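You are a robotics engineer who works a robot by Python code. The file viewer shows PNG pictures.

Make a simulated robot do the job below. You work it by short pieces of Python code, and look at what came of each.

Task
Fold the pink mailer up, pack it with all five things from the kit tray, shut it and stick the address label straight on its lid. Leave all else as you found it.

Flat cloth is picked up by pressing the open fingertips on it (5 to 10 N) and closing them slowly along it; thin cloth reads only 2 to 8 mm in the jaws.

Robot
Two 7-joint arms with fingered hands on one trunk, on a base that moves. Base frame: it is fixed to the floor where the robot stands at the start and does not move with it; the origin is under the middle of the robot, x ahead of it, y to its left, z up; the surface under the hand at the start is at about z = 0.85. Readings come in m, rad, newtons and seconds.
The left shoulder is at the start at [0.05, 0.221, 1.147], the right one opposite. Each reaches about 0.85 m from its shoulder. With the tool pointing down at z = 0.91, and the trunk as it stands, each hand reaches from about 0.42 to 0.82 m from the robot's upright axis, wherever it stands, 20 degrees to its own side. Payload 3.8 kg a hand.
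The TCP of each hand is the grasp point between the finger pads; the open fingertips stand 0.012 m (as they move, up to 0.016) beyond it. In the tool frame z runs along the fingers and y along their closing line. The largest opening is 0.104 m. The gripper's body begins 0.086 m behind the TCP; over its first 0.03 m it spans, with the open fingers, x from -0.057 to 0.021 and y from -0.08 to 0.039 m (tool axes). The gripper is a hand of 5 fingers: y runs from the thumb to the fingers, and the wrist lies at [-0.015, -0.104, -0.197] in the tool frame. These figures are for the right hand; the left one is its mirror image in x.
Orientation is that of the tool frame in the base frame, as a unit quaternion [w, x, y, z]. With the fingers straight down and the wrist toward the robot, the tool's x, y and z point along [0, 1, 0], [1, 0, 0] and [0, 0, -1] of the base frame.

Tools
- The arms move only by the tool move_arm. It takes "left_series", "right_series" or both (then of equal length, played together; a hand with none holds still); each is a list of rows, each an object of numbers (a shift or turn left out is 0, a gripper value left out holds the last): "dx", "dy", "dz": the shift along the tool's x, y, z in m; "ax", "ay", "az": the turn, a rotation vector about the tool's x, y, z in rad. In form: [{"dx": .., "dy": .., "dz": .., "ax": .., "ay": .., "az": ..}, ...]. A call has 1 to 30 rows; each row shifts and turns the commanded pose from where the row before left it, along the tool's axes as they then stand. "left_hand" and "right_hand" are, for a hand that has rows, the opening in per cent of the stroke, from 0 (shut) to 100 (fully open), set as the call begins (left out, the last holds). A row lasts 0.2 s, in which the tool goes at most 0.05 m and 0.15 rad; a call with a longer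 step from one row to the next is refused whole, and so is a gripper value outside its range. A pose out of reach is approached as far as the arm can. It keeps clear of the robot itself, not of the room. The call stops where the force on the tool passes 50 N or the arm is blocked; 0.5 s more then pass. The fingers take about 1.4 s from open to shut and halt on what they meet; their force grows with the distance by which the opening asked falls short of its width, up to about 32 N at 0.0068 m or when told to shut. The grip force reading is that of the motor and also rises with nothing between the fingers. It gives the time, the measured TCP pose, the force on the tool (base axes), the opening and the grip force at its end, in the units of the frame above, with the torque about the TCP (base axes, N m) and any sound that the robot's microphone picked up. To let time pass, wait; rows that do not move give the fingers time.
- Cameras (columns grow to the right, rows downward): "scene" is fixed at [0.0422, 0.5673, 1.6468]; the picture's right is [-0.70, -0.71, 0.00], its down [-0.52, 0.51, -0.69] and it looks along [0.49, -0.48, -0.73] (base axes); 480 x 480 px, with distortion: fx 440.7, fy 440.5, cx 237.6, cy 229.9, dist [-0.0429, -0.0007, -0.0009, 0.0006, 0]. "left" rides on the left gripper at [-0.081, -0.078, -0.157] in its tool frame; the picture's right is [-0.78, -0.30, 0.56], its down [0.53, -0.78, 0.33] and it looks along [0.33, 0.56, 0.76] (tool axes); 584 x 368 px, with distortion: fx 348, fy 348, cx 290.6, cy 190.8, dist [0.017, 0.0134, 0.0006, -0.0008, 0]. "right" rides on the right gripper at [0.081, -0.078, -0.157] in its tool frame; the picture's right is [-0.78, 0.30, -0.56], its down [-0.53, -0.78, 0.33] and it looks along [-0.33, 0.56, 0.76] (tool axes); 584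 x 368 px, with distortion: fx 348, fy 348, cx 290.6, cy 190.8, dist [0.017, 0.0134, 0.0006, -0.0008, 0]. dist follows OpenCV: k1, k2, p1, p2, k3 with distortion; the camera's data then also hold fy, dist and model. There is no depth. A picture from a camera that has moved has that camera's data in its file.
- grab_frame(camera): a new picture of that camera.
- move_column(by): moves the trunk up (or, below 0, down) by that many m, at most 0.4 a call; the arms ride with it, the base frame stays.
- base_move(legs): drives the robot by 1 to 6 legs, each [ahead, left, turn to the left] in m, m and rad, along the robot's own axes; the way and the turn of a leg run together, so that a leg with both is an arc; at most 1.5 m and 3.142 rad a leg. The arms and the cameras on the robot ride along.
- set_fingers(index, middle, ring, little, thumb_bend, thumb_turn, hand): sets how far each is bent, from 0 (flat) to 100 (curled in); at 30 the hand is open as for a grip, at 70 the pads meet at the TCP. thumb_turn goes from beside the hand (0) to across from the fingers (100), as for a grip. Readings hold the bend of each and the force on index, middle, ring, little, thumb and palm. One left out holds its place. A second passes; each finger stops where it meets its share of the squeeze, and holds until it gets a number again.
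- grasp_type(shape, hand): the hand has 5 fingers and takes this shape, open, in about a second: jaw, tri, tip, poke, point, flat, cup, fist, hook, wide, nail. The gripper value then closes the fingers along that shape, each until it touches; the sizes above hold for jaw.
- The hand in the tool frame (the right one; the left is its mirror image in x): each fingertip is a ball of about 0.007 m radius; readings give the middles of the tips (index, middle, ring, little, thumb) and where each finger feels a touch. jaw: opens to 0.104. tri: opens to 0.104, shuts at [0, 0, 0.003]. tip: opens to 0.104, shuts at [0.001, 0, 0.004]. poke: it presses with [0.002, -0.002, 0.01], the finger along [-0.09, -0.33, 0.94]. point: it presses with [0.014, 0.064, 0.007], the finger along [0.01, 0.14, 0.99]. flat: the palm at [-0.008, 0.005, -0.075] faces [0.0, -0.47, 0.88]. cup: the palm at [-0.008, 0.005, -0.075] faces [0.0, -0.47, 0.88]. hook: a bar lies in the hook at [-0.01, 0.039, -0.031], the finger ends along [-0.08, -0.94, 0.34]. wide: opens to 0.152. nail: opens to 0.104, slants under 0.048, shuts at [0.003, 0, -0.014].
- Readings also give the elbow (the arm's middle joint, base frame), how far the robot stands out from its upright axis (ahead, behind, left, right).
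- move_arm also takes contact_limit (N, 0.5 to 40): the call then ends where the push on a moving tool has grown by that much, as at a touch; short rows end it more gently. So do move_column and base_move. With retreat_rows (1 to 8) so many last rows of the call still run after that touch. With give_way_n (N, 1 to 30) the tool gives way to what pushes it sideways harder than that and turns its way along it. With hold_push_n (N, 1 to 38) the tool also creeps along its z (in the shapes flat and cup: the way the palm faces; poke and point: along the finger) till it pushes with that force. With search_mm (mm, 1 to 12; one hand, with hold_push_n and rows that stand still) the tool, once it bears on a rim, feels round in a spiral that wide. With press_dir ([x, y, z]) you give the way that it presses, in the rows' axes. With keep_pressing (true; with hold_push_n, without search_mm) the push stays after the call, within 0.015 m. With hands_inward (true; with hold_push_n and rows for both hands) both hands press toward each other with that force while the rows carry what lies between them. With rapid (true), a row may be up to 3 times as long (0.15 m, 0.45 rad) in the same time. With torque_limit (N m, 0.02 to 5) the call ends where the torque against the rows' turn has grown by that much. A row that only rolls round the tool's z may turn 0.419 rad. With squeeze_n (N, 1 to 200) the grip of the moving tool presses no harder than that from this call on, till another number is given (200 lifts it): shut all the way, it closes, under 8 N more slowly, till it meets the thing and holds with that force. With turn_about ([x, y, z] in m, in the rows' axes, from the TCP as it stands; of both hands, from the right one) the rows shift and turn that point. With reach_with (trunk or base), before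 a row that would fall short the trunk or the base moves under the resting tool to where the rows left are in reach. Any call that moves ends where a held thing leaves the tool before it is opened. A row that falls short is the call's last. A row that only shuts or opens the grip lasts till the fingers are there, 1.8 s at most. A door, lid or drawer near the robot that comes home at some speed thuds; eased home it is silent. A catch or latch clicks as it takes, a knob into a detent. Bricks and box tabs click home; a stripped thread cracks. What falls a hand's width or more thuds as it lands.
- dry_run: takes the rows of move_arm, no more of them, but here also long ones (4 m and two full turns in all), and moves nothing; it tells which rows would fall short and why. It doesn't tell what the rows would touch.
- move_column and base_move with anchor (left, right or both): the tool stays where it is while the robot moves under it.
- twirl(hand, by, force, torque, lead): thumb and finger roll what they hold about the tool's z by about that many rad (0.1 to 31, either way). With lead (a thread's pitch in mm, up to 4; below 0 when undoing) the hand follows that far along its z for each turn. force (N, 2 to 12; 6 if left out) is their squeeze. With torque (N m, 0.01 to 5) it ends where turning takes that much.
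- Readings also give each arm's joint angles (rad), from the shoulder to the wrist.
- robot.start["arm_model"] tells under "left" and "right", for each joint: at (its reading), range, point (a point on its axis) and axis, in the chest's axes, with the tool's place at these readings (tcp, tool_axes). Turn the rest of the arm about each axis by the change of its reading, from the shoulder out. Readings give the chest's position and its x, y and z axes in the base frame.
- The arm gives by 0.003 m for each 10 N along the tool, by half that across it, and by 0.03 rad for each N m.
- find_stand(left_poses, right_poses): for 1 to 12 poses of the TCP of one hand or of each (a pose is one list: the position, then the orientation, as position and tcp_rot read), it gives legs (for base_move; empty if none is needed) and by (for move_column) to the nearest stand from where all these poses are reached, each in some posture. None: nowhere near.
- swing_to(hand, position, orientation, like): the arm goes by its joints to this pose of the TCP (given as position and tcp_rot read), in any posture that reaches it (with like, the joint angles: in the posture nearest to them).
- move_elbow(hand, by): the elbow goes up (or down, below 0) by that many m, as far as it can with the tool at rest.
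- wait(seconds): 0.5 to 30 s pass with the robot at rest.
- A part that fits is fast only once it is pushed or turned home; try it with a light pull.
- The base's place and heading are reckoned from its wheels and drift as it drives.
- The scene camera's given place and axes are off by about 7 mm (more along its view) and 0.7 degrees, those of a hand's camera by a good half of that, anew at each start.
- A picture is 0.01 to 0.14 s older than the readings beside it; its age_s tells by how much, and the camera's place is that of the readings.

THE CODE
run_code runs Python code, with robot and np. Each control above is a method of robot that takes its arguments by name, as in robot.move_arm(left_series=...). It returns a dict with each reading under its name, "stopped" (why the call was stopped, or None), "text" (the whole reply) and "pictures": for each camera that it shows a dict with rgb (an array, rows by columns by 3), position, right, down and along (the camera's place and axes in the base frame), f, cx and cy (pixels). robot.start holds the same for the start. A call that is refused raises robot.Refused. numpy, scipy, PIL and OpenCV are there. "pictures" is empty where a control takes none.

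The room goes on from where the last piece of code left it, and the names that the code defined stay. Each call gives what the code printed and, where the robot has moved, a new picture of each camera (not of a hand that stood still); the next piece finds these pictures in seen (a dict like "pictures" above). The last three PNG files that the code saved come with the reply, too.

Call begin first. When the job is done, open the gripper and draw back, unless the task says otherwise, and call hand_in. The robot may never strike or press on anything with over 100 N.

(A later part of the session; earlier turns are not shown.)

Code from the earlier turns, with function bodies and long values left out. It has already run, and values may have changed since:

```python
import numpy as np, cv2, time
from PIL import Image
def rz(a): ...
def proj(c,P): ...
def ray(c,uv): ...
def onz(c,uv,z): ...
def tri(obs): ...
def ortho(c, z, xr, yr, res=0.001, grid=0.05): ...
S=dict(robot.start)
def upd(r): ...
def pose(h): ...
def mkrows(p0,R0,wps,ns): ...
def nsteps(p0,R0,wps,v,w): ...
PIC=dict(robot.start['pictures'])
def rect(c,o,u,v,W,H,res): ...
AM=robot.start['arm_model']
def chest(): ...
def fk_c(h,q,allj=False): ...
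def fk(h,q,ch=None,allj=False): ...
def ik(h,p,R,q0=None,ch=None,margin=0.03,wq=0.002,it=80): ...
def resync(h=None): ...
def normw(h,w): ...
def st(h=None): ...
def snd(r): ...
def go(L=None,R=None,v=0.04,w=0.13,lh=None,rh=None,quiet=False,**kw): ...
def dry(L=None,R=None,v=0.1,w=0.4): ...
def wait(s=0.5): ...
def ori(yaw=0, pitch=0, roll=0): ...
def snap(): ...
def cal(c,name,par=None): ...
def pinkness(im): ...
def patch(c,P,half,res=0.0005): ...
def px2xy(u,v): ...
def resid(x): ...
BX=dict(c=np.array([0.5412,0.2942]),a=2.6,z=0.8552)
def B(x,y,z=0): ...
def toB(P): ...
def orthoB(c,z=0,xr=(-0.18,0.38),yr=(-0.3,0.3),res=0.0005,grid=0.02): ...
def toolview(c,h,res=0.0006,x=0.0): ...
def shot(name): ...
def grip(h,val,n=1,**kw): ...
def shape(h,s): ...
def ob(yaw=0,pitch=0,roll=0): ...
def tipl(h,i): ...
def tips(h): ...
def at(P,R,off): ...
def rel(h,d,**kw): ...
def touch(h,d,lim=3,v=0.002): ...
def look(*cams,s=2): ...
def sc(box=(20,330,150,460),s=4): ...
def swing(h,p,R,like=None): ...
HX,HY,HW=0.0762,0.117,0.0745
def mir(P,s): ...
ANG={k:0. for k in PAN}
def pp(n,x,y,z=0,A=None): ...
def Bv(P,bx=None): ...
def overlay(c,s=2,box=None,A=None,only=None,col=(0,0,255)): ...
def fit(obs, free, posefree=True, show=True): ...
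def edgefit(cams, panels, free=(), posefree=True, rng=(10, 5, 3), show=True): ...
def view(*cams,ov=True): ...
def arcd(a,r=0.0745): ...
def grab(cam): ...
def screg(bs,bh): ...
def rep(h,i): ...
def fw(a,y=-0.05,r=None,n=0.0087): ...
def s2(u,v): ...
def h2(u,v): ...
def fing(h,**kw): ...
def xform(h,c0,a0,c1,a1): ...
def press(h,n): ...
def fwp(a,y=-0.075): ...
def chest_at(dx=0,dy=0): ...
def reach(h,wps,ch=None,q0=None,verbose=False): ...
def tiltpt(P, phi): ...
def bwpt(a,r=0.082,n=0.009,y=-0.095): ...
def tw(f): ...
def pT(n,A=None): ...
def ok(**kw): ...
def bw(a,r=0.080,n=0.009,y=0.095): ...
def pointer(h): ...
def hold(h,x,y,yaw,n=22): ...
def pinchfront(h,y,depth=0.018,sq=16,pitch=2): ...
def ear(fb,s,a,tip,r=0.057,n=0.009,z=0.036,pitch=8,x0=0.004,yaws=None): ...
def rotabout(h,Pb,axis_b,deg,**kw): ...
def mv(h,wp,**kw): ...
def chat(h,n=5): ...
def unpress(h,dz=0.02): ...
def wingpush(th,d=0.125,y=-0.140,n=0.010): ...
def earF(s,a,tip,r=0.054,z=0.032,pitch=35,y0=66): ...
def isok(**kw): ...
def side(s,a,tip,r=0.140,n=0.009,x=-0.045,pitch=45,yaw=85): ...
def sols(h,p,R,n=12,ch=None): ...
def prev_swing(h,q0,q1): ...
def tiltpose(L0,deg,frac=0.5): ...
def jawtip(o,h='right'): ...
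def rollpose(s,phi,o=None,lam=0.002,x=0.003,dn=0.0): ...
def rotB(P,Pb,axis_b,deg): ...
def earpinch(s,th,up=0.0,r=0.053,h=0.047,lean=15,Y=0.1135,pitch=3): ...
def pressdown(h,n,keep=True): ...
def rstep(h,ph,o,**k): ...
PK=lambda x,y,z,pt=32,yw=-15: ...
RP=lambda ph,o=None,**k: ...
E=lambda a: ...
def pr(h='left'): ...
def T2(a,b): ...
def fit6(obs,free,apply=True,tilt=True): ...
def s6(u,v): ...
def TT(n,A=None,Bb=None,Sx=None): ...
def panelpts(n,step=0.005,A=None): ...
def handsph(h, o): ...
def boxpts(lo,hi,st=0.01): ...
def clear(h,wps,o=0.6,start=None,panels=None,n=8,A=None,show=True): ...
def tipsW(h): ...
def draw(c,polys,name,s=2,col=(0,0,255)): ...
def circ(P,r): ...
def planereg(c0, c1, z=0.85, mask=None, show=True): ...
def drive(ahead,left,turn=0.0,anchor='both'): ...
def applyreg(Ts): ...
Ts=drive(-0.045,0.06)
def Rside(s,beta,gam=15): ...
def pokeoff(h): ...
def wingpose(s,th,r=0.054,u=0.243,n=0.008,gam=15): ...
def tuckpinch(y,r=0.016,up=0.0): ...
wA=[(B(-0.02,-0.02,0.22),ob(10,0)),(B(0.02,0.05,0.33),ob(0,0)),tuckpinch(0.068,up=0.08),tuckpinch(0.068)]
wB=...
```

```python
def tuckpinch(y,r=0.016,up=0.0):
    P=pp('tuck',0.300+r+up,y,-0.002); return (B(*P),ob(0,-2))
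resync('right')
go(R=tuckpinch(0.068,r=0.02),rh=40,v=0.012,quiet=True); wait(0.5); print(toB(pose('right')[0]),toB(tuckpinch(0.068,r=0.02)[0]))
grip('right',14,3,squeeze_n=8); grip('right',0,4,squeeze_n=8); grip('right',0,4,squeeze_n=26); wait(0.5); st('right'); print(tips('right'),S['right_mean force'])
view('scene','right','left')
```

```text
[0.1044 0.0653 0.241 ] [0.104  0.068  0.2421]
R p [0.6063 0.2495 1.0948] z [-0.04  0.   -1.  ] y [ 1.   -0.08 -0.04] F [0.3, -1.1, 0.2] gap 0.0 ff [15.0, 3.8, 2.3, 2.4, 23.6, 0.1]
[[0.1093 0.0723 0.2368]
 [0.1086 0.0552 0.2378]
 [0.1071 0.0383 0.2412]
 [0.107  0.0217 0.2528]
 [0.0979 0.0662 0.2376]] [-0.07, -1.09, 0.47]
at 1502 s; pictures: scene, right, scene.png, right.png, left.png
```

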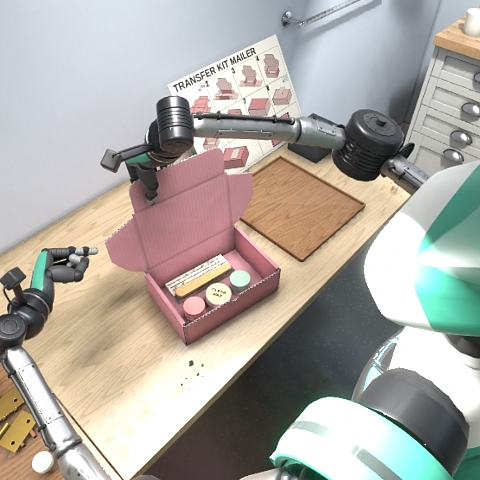

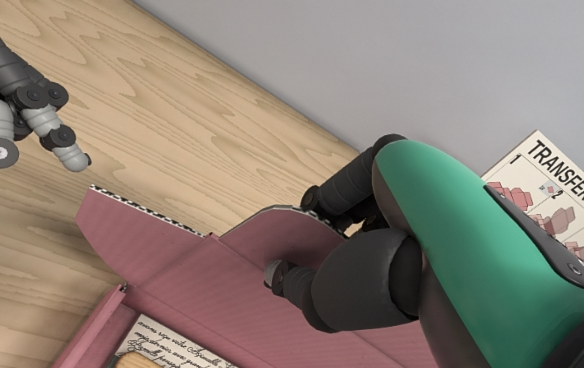

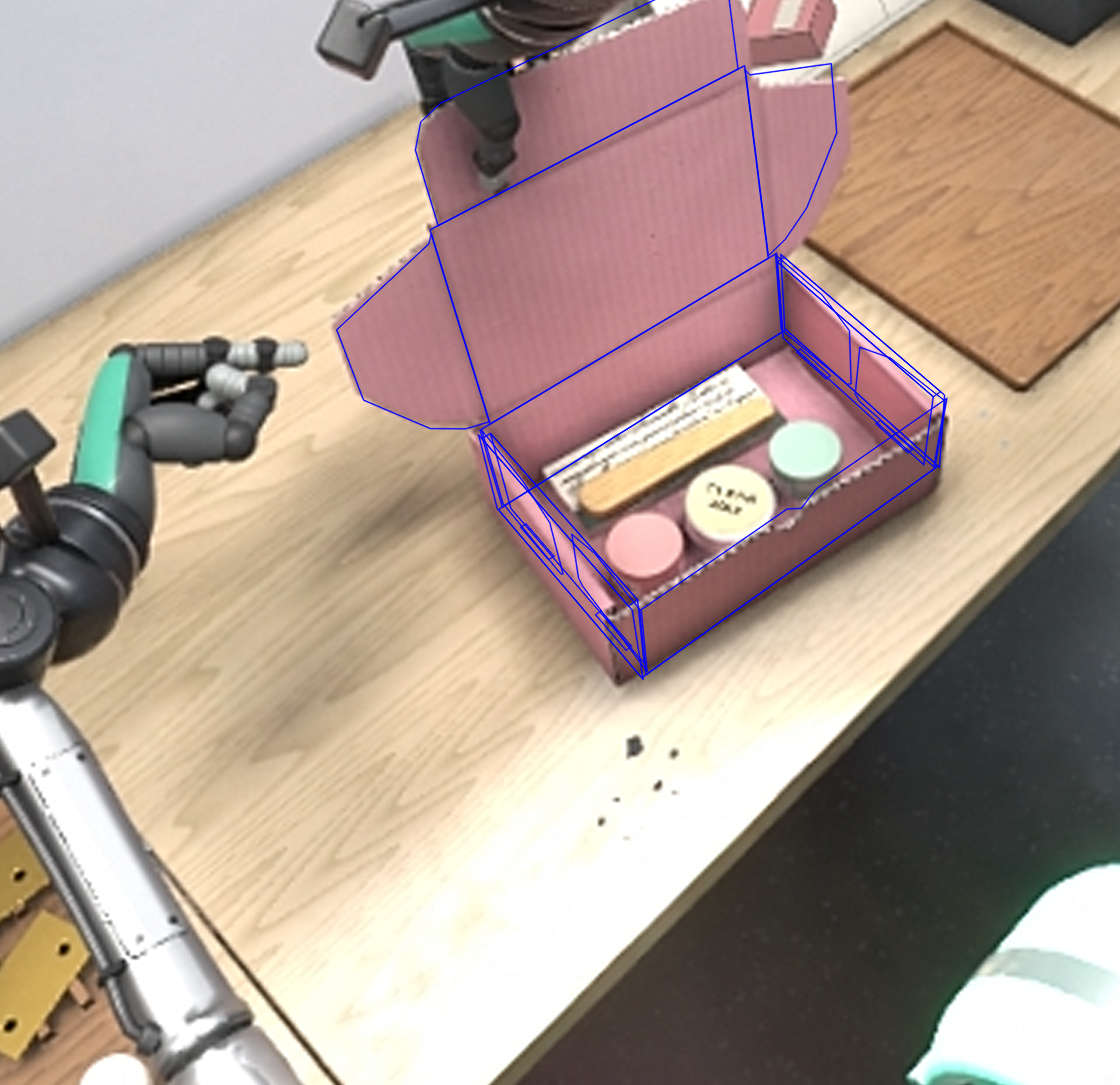

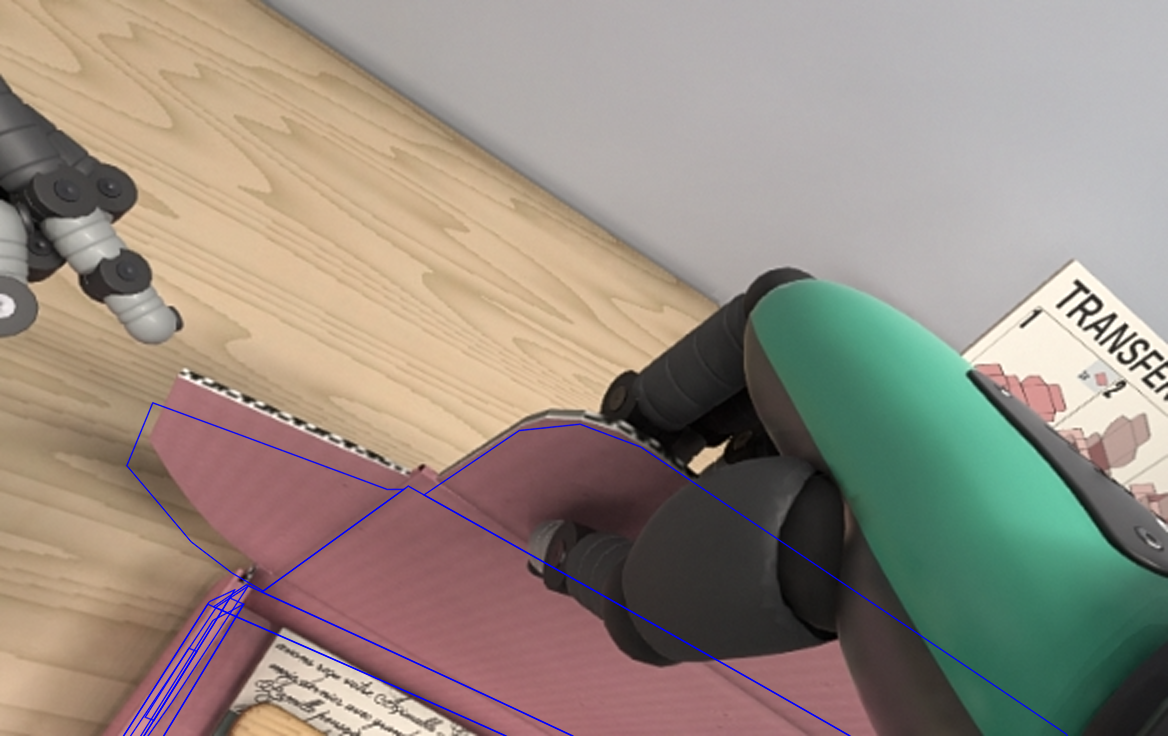

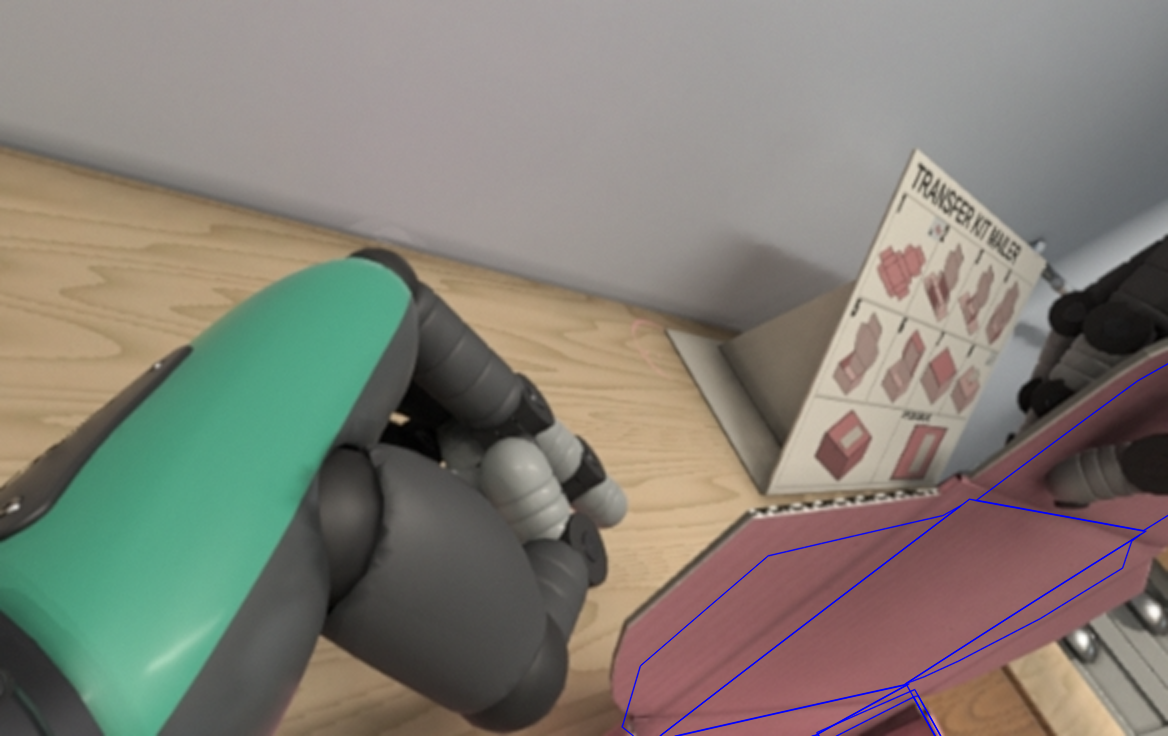

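```python
c=PIC['scene']; cr=PIC['right']; cl=PIC['left']
obs=[(c,'front',-.151,.114,*s2(609,612)),(c,'front',-.151,-.114,*s2(948,415)),(c,'base',-HX,HY,*s2(620,684)),(c,'base',-HX,-HY,*s2(940,488)),(c,'lid',.3,-.107,*s2(753,78)),(c,'lid',.3,.107,*s2(430,228)),
(c,'wL',.27,.172,*s2(335,325)),(c,'wR',.27,-.172,*s2(847,82)),(cr,'wL',.27,.172,*h2(181,377)),(cr,'lid',.3,.107,*h2(419,471)),(cl,'wL',.27,.172,*h2(752,517)),(cl,'wL',.217,.172,*h2(624,632)),(cl,'lid',.3,.107,*h2(963,485))]
fit(obs,['lid'])
def wstep(s,ths,**k):
    h='left' if s>0 else 'right'; o='right' if s>0 else 'left'
    for t in ths:
        mv(h,wingpose(s,t,**k),v=0.008,w=0.06,quiet=True); wait(0.5)
        print(t,(tips(h)[0]*1000).round(1),'F',(np.array(S[h+'_mean force'])@rz(BX['a'])).round(1),S[h+'_finger forces'],'| A',(np.array(S[o+'_mean force'])@rz(BX['a'])).round(1),S[o+'_finger forces'])
resync('left')
mv('left',[wingpose(1,-12,r=0.08,n=0.010),wingpose(1,-12,n=0.010)],v=0.01,quiet=True)
wstep(1,[0,12,25,40],n=0.010)
view('scene','right','left')
```

```text
BX {'c': array([0.4947, 0.2   ]), 'a': np.float64(-8.927159152520868), 'z': np.float64(0.8538735172763556)} {'lid': np.float64(-3.1)} res [1.6 2.2 1.  1.4 1.6 1.6 2.7 1.7 1.3 0.6 1.4 2.7 1.3]
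0 [102.5 159.1 165.1] F [ 0.1 -0.1  0.5] [0.0, 0.0, 0.0, 0.0, 0.0, 0.1] | A [ 0.  -0.7  0.5] [15.3, 4.3, 2.7, 2.2, 24.6, 0.0]
12 [ 92.6 160.1 164.8] F [ 1.  -0.4  0. ] [1.3, 0.1, 0.0, 0.1, 0.0, 0.0] | A [-0.5 -0.   0.6] [14.9, 4.2, 2.7, 2.2, 24.8, 0.0]
25 [ 78.2 160.4 168. ] F [ 2.4 -0.1 -0.7] [2.2, 0.0, 0.0, 0.1, 0.0, 0.0] | A [-2.1  1.9  0.6] [13.2, 4.2, 3.0, 3.2, 25.8, 0.0]
40 [ 63.2 155.6 170.5] F [2.1 0.3 0. ] [2.3, 0.0, 0.0, 0.0, 0.0, 0.0] | A [-2.2 -0.5 -0.3] [13.1, 3.7, 2.7, 4.0, 25.5, 0.0]
at 1509 s; pictures: scene, left, scene.png, right.png, left.png
```

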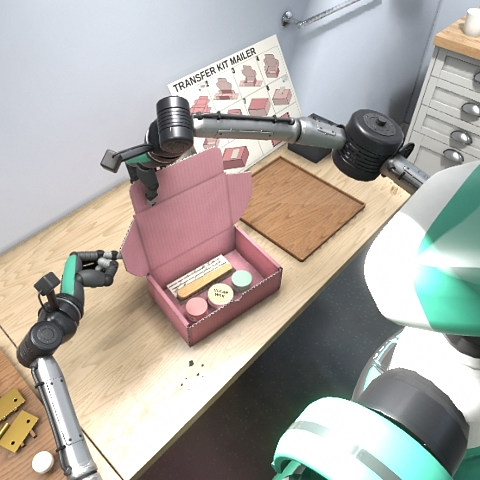

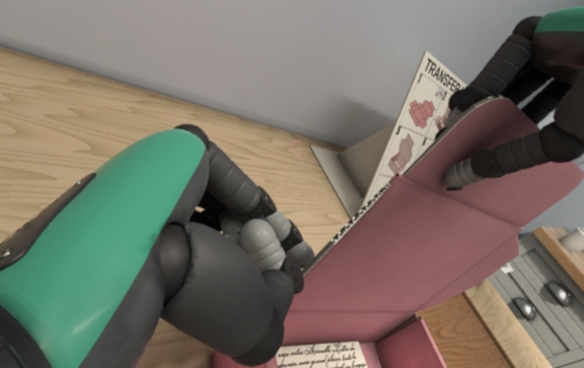

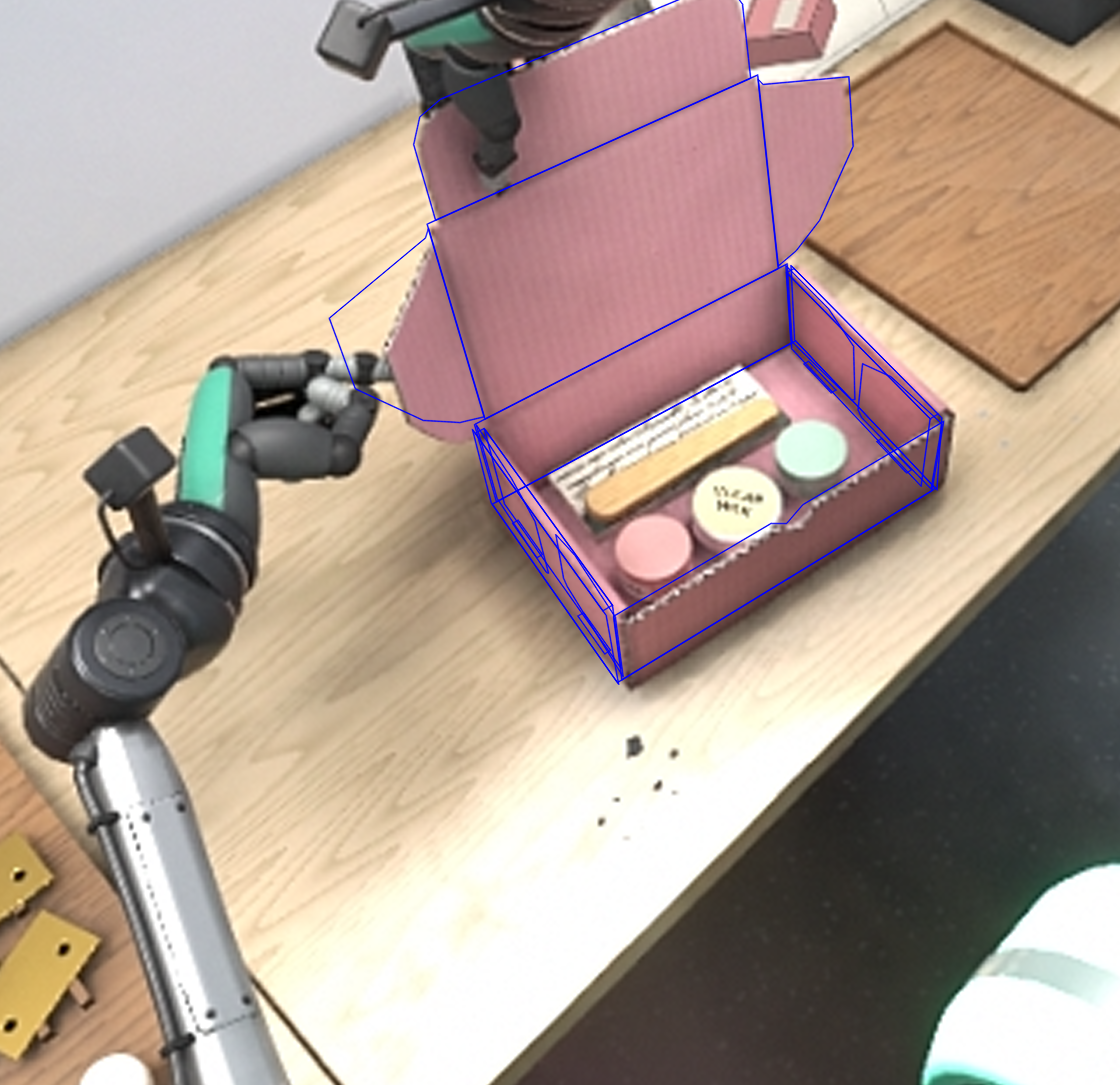

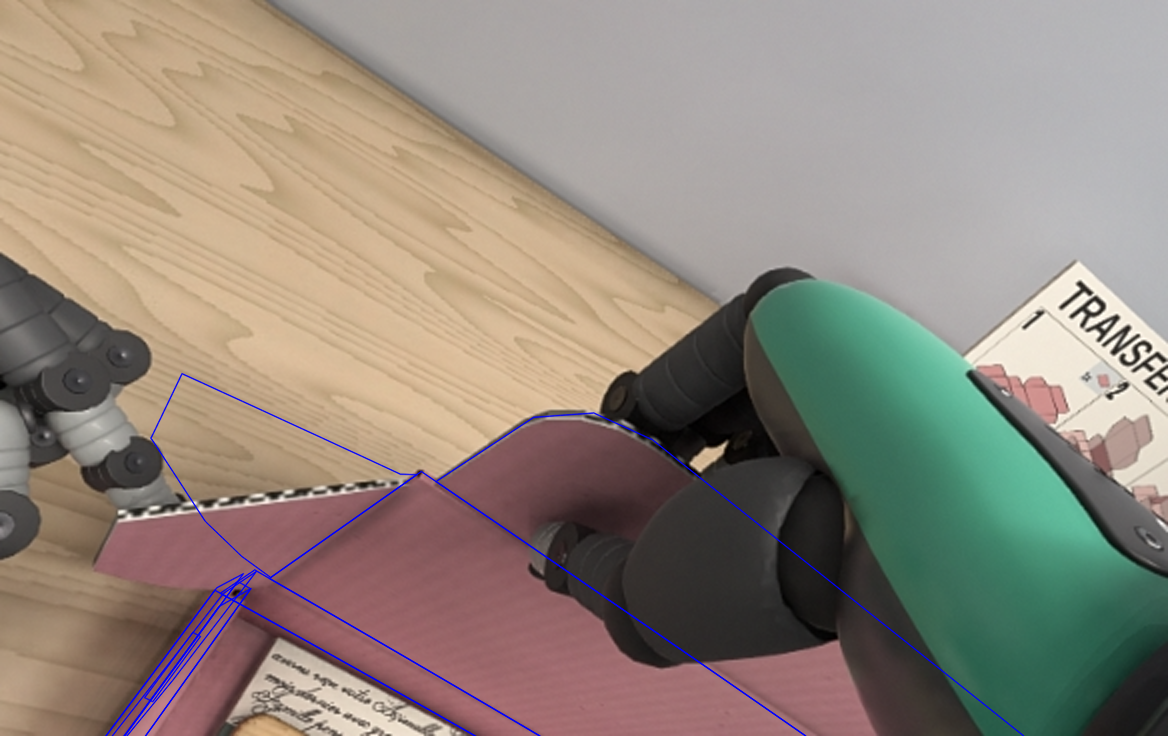

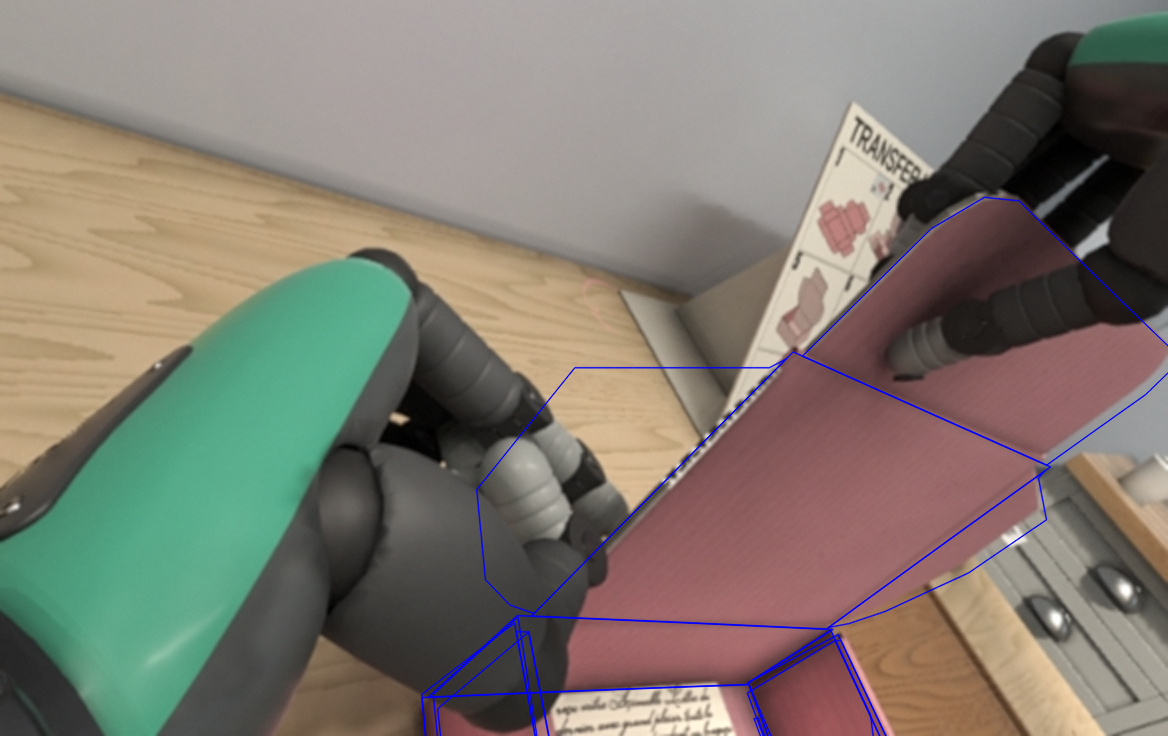

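```python
wstep(1,[55,70,82,95],n=0.010)
ANG['wL']=95
view('scene','right','left')
```

```text
55 [ 45.8 147.3 174.8] F [ 1.6  1.2 -0.8] [1.8, 0.0, 0.0, 0.1, 0.1, 0.0] | A [-2.1 -0.7  0.2] [13.2, 3.6, 2.8, 4.1, 25.2, 0.0]
70 [ 38.3 135.3 172.7] F [1.4 1.4 0.1] [1.8, 0.1, 0.1, 0.0, 0.0, 0.0] | A [-1.6 -1.1 -0. ] [13.1, 3.9, 3.2, 3.7, 25.0, 0.0]
82 [ 30.7 125.3 174.8] F [ 0.1  1.4 -0.2] [1.4, 0.0, 0.0, 0.0, 0.0, 0.0] | A [-1.  -2.   0.3] [13.4, 4.0, 3.3, 3.5, 24.4, 0.1]
95 [ 32.4 111.5 175.5] F [ 0.2  1.6 -0.8] [1.6, 0.0, 0.0, 0.1, 0.0, 0.0] | A [-0.4 -2.3  0.4] [13.3, 4.0, 3.2, 3.4, 24.4, 0.0]
at 1514 s; pictures: scene, left, scene.png, right.png, left.png
```

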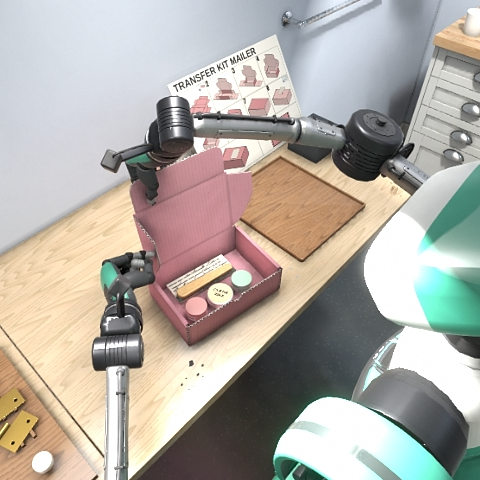

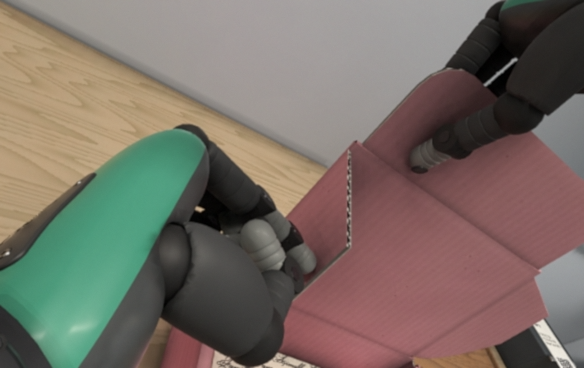

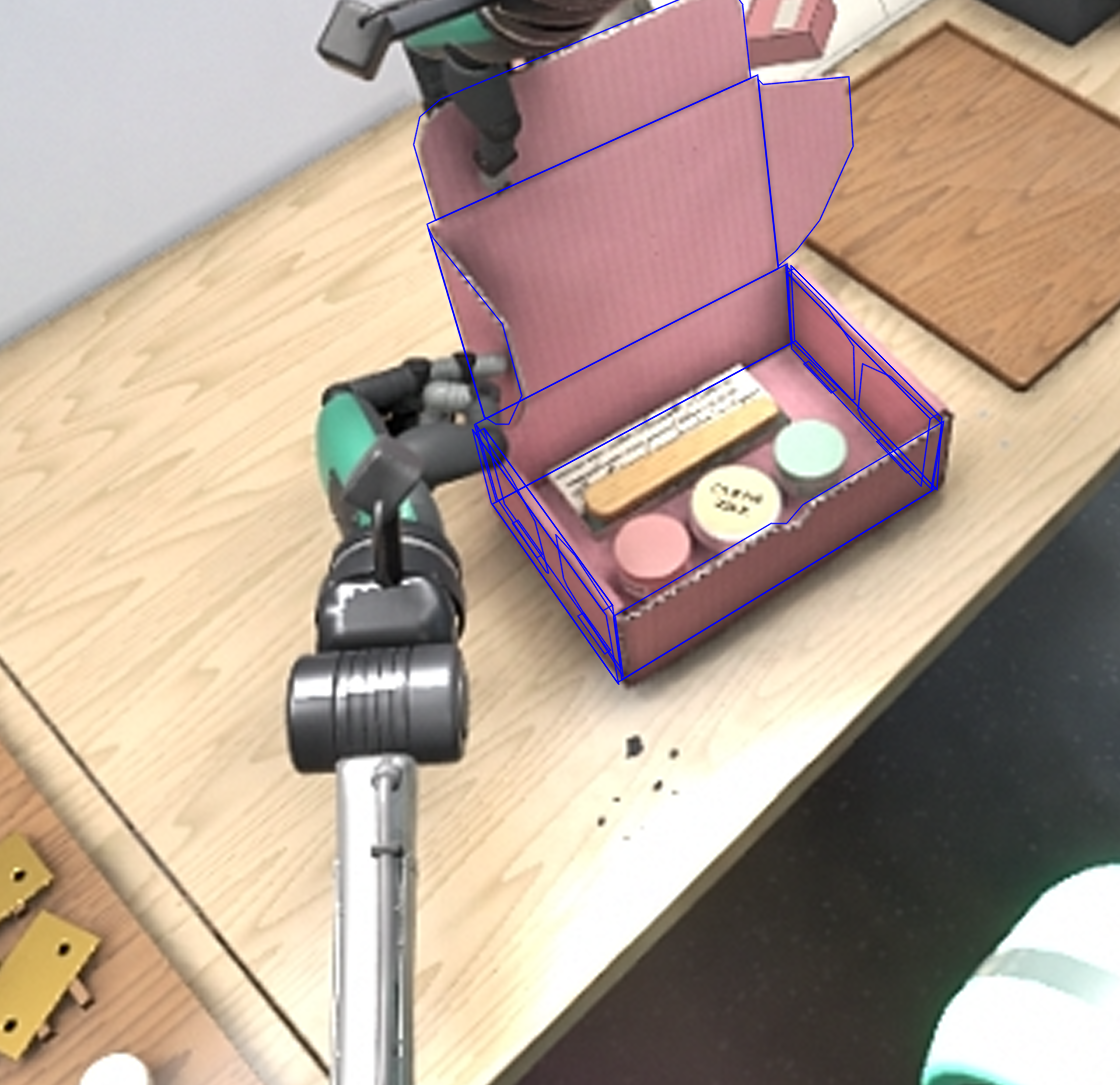

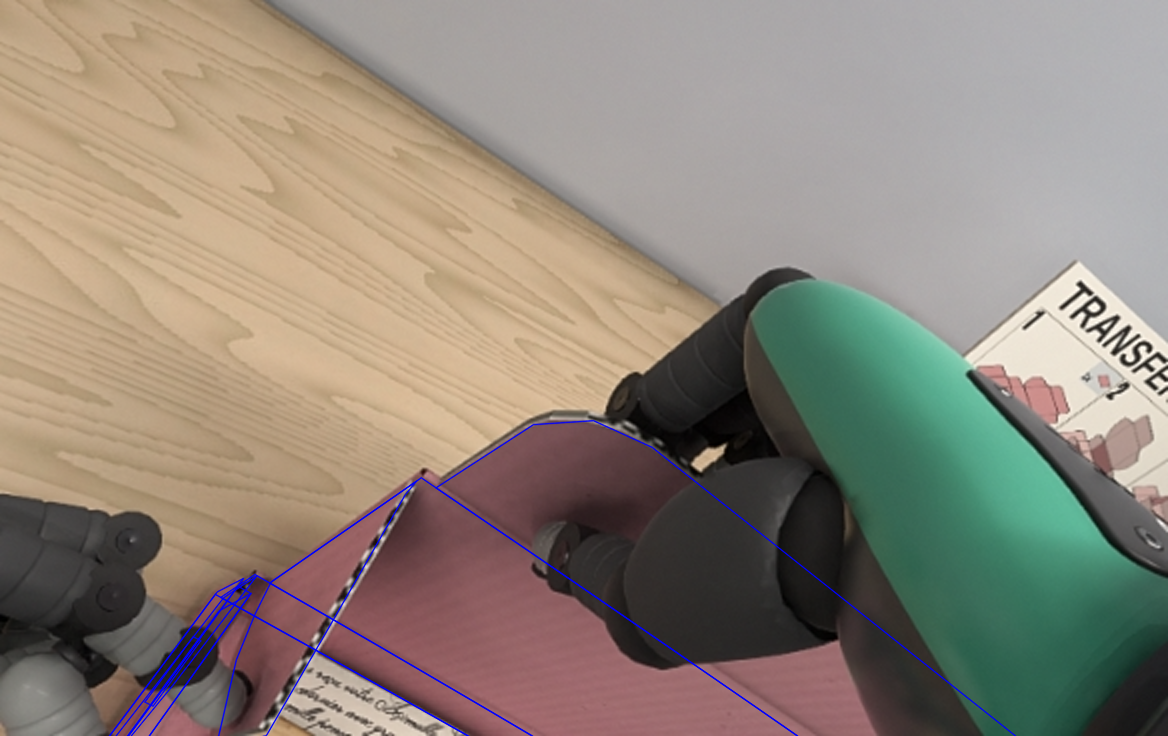

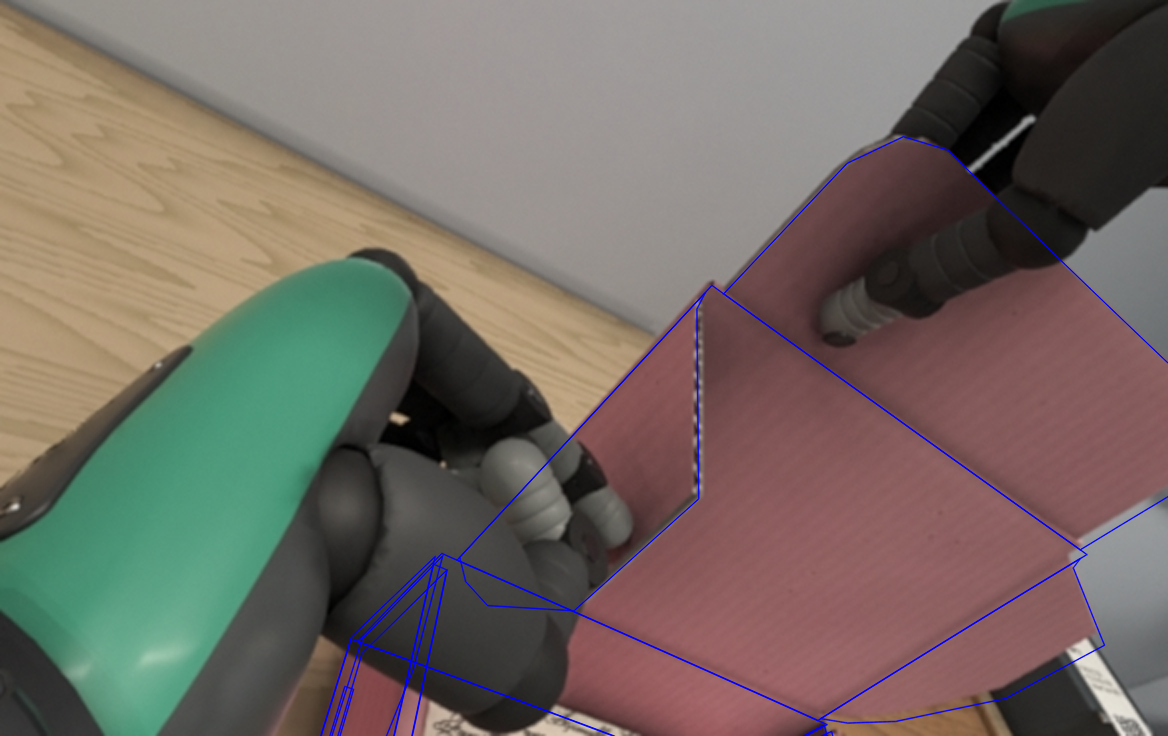

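```python
wstep(1,[107,118,128],n=0.010,r=0.051)
ANG['wL']=128; V=view('left'); Image.open('left.png').save('a.png')
wstep(1,[115,100,90,80,68],n=0.010,r=0.051)
ANG['wL']=85
view('right','left')
```

```text
107 [ 32.5  99.4 174.7] F [-0.1  1.7  0.2] [1.3, 0.0, 0.0, 0.1, 0.0, 0.1] | A [-0.2 -2.2  0.2] [13.3, 4.0, 3.5, 3.3, 24.2, 0.0]
118 [ 35.2  91.8 173.5] F [-0.6  1.5  0. ] [1.2, 0.1, 0.1, 0.0, 0.0, 0.1] | A [-0.2 -2.2 -0.1] [13.4, 3.9, 3.3, 3.3, 23.9, 0.1]
128 [ 37.5  79.8 175.3] F [-0.3  1.8  0.3] [1.8, 0.1, 0.0, 0.0, 0.0, 0.0] | A [ 0.4 -2.6 -0.2] [13.4, 3.8, 3.3, 3.2, 23.6, 0.0]
115 [ 35.4  91.2 175.1] F [-0.1  1.3  0.2] [1.0, 0.1, 0.0, 0.1, 0.0, 0.0] | A [ 0.  -0.6  0.3] [13.6, 3.7, 2.8, 2.5, 22.6, 0.0]
100 [ 32.8 106.  174.8] F [-0.2  0.2 -0.3] [0.7, 0.1, 0.1, 0.0, 0.0, 0.1] | A [-0.1 -0.6  0.1] [13.7, 3.6, 2.7, 2.5, 22.7, 0.0]
90 [ 43.3 116.8 172.5] F [-0.2  0.4  0. ] [0.3, 0.0, 0.1, 0.1, 0.0, 0.1] | A [-0.2 -0.5 -0. ] [13.8, 3.6, 2.7, 2.5, 22.7, 0.0]
80 [ 44.9 126.7 171.1] F [ 0.3  0.1 -0.3] [0.1, 0.0, 0.1, 0.1, 0.1, 0.0] | A [ 0.7 -0.9  0. ] [13.7, 4.2, 2.6, 2.2, 22.9, 0.1]
68 [ 50.4 134.9 172.2] F [ 0.1 -0.  -0.3] [0.0, 0.0, 0.0, 0.1, 0.0, 0.0] | A [-0.4 -0.8  0.1] [13.7, 4.2, 2.6, 2.2, 22.9, 0.1]
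at 1525 s; pictures: scene, left, a.png, right.png, left.png
```

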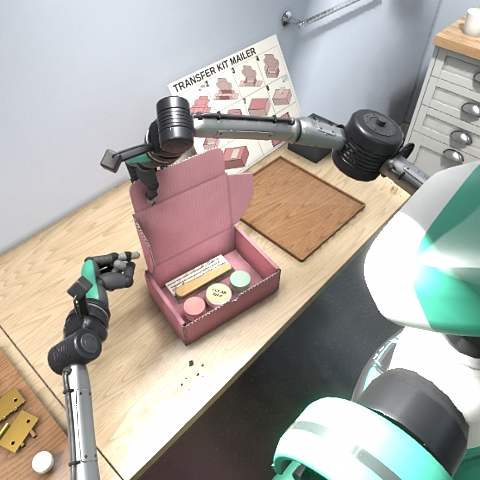

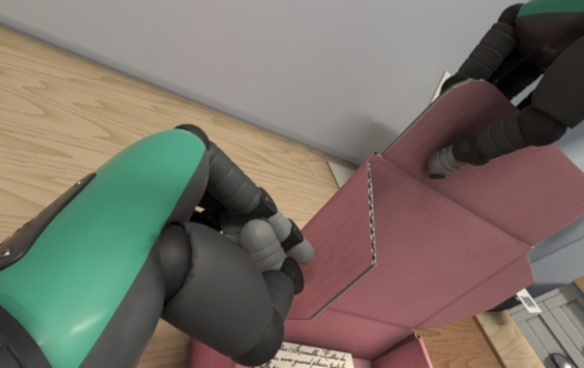

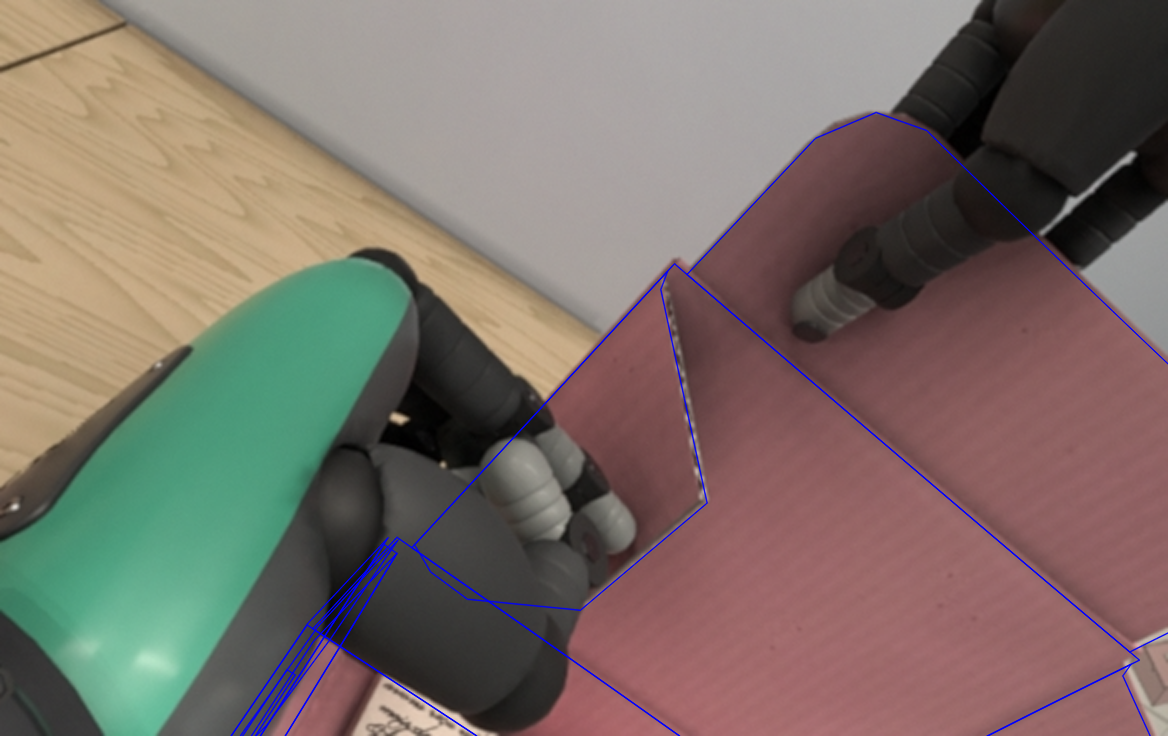

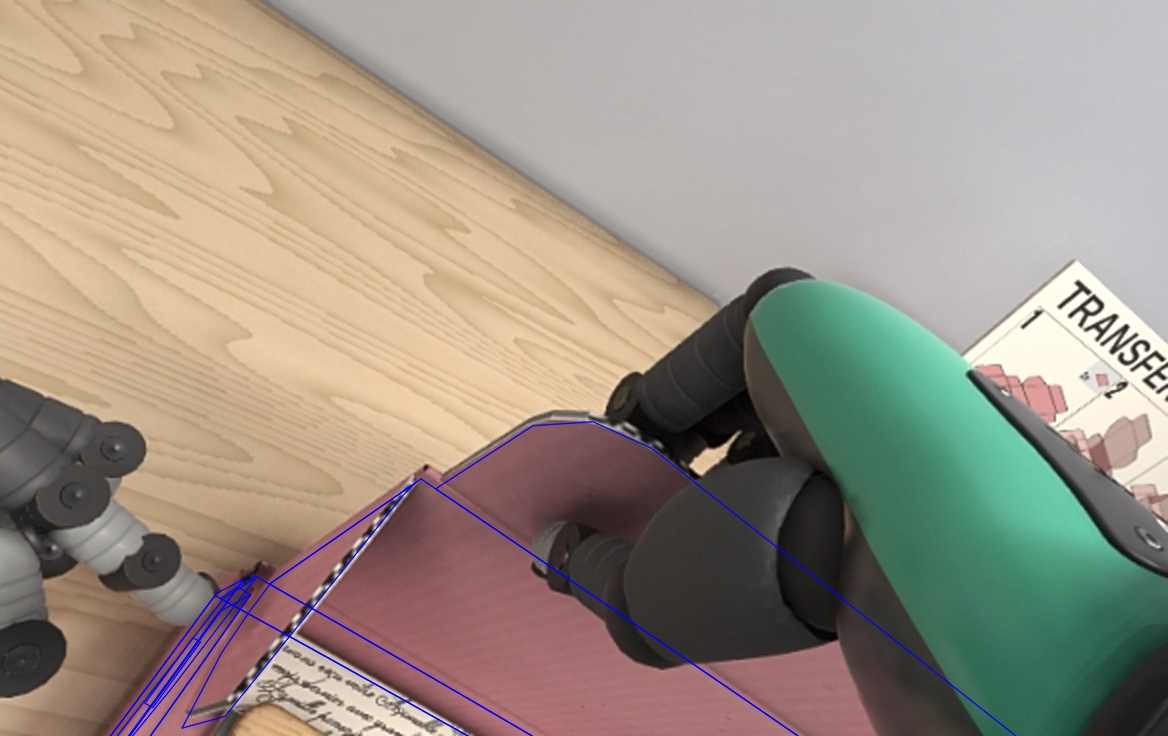

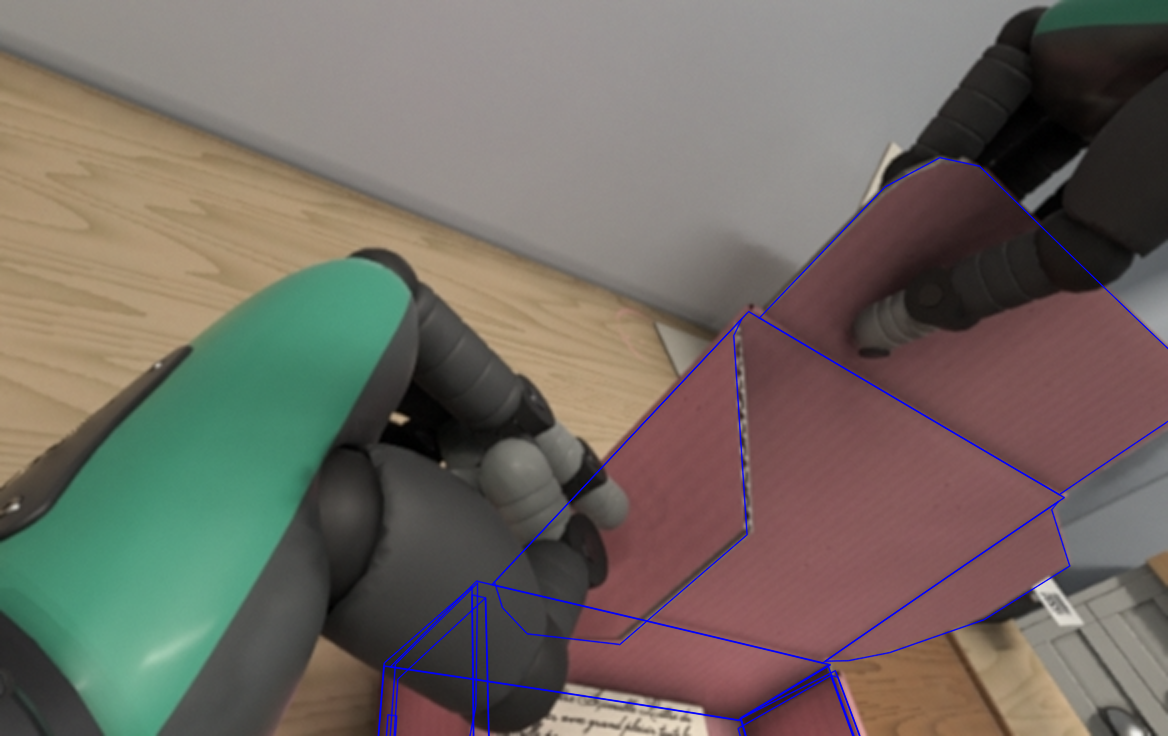

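```python
mv('left',[wingpose(1,t,n=0.010,r=0.051) for t in (85,100,115,128)],v=0.008,w=0.06,quiet=True)
wstep(1,[138],n=0.010,r=0.051)
mv('left',[wingpose(1,t,n=0.010,r=0.051) for t in (125,110,95,80,70)],v=0.008,w=0.06,quiet=True); wait(1.0)
ANG['wL']=91
view('right','left','scene')
```

```text
138 [ 51.6  76.7 169.5] F [-1.5  2.4 -0.2] [2.4, 0.0, 0.1, 0.0, 0.0, 0.0] | A [ 0.4 -2.3 -0.2] [14.1, 3.9, 2.3, 2.5, 22.3, 0.0]
at 1531 s; pictures: scene, right.png, left.png, scene.png
```

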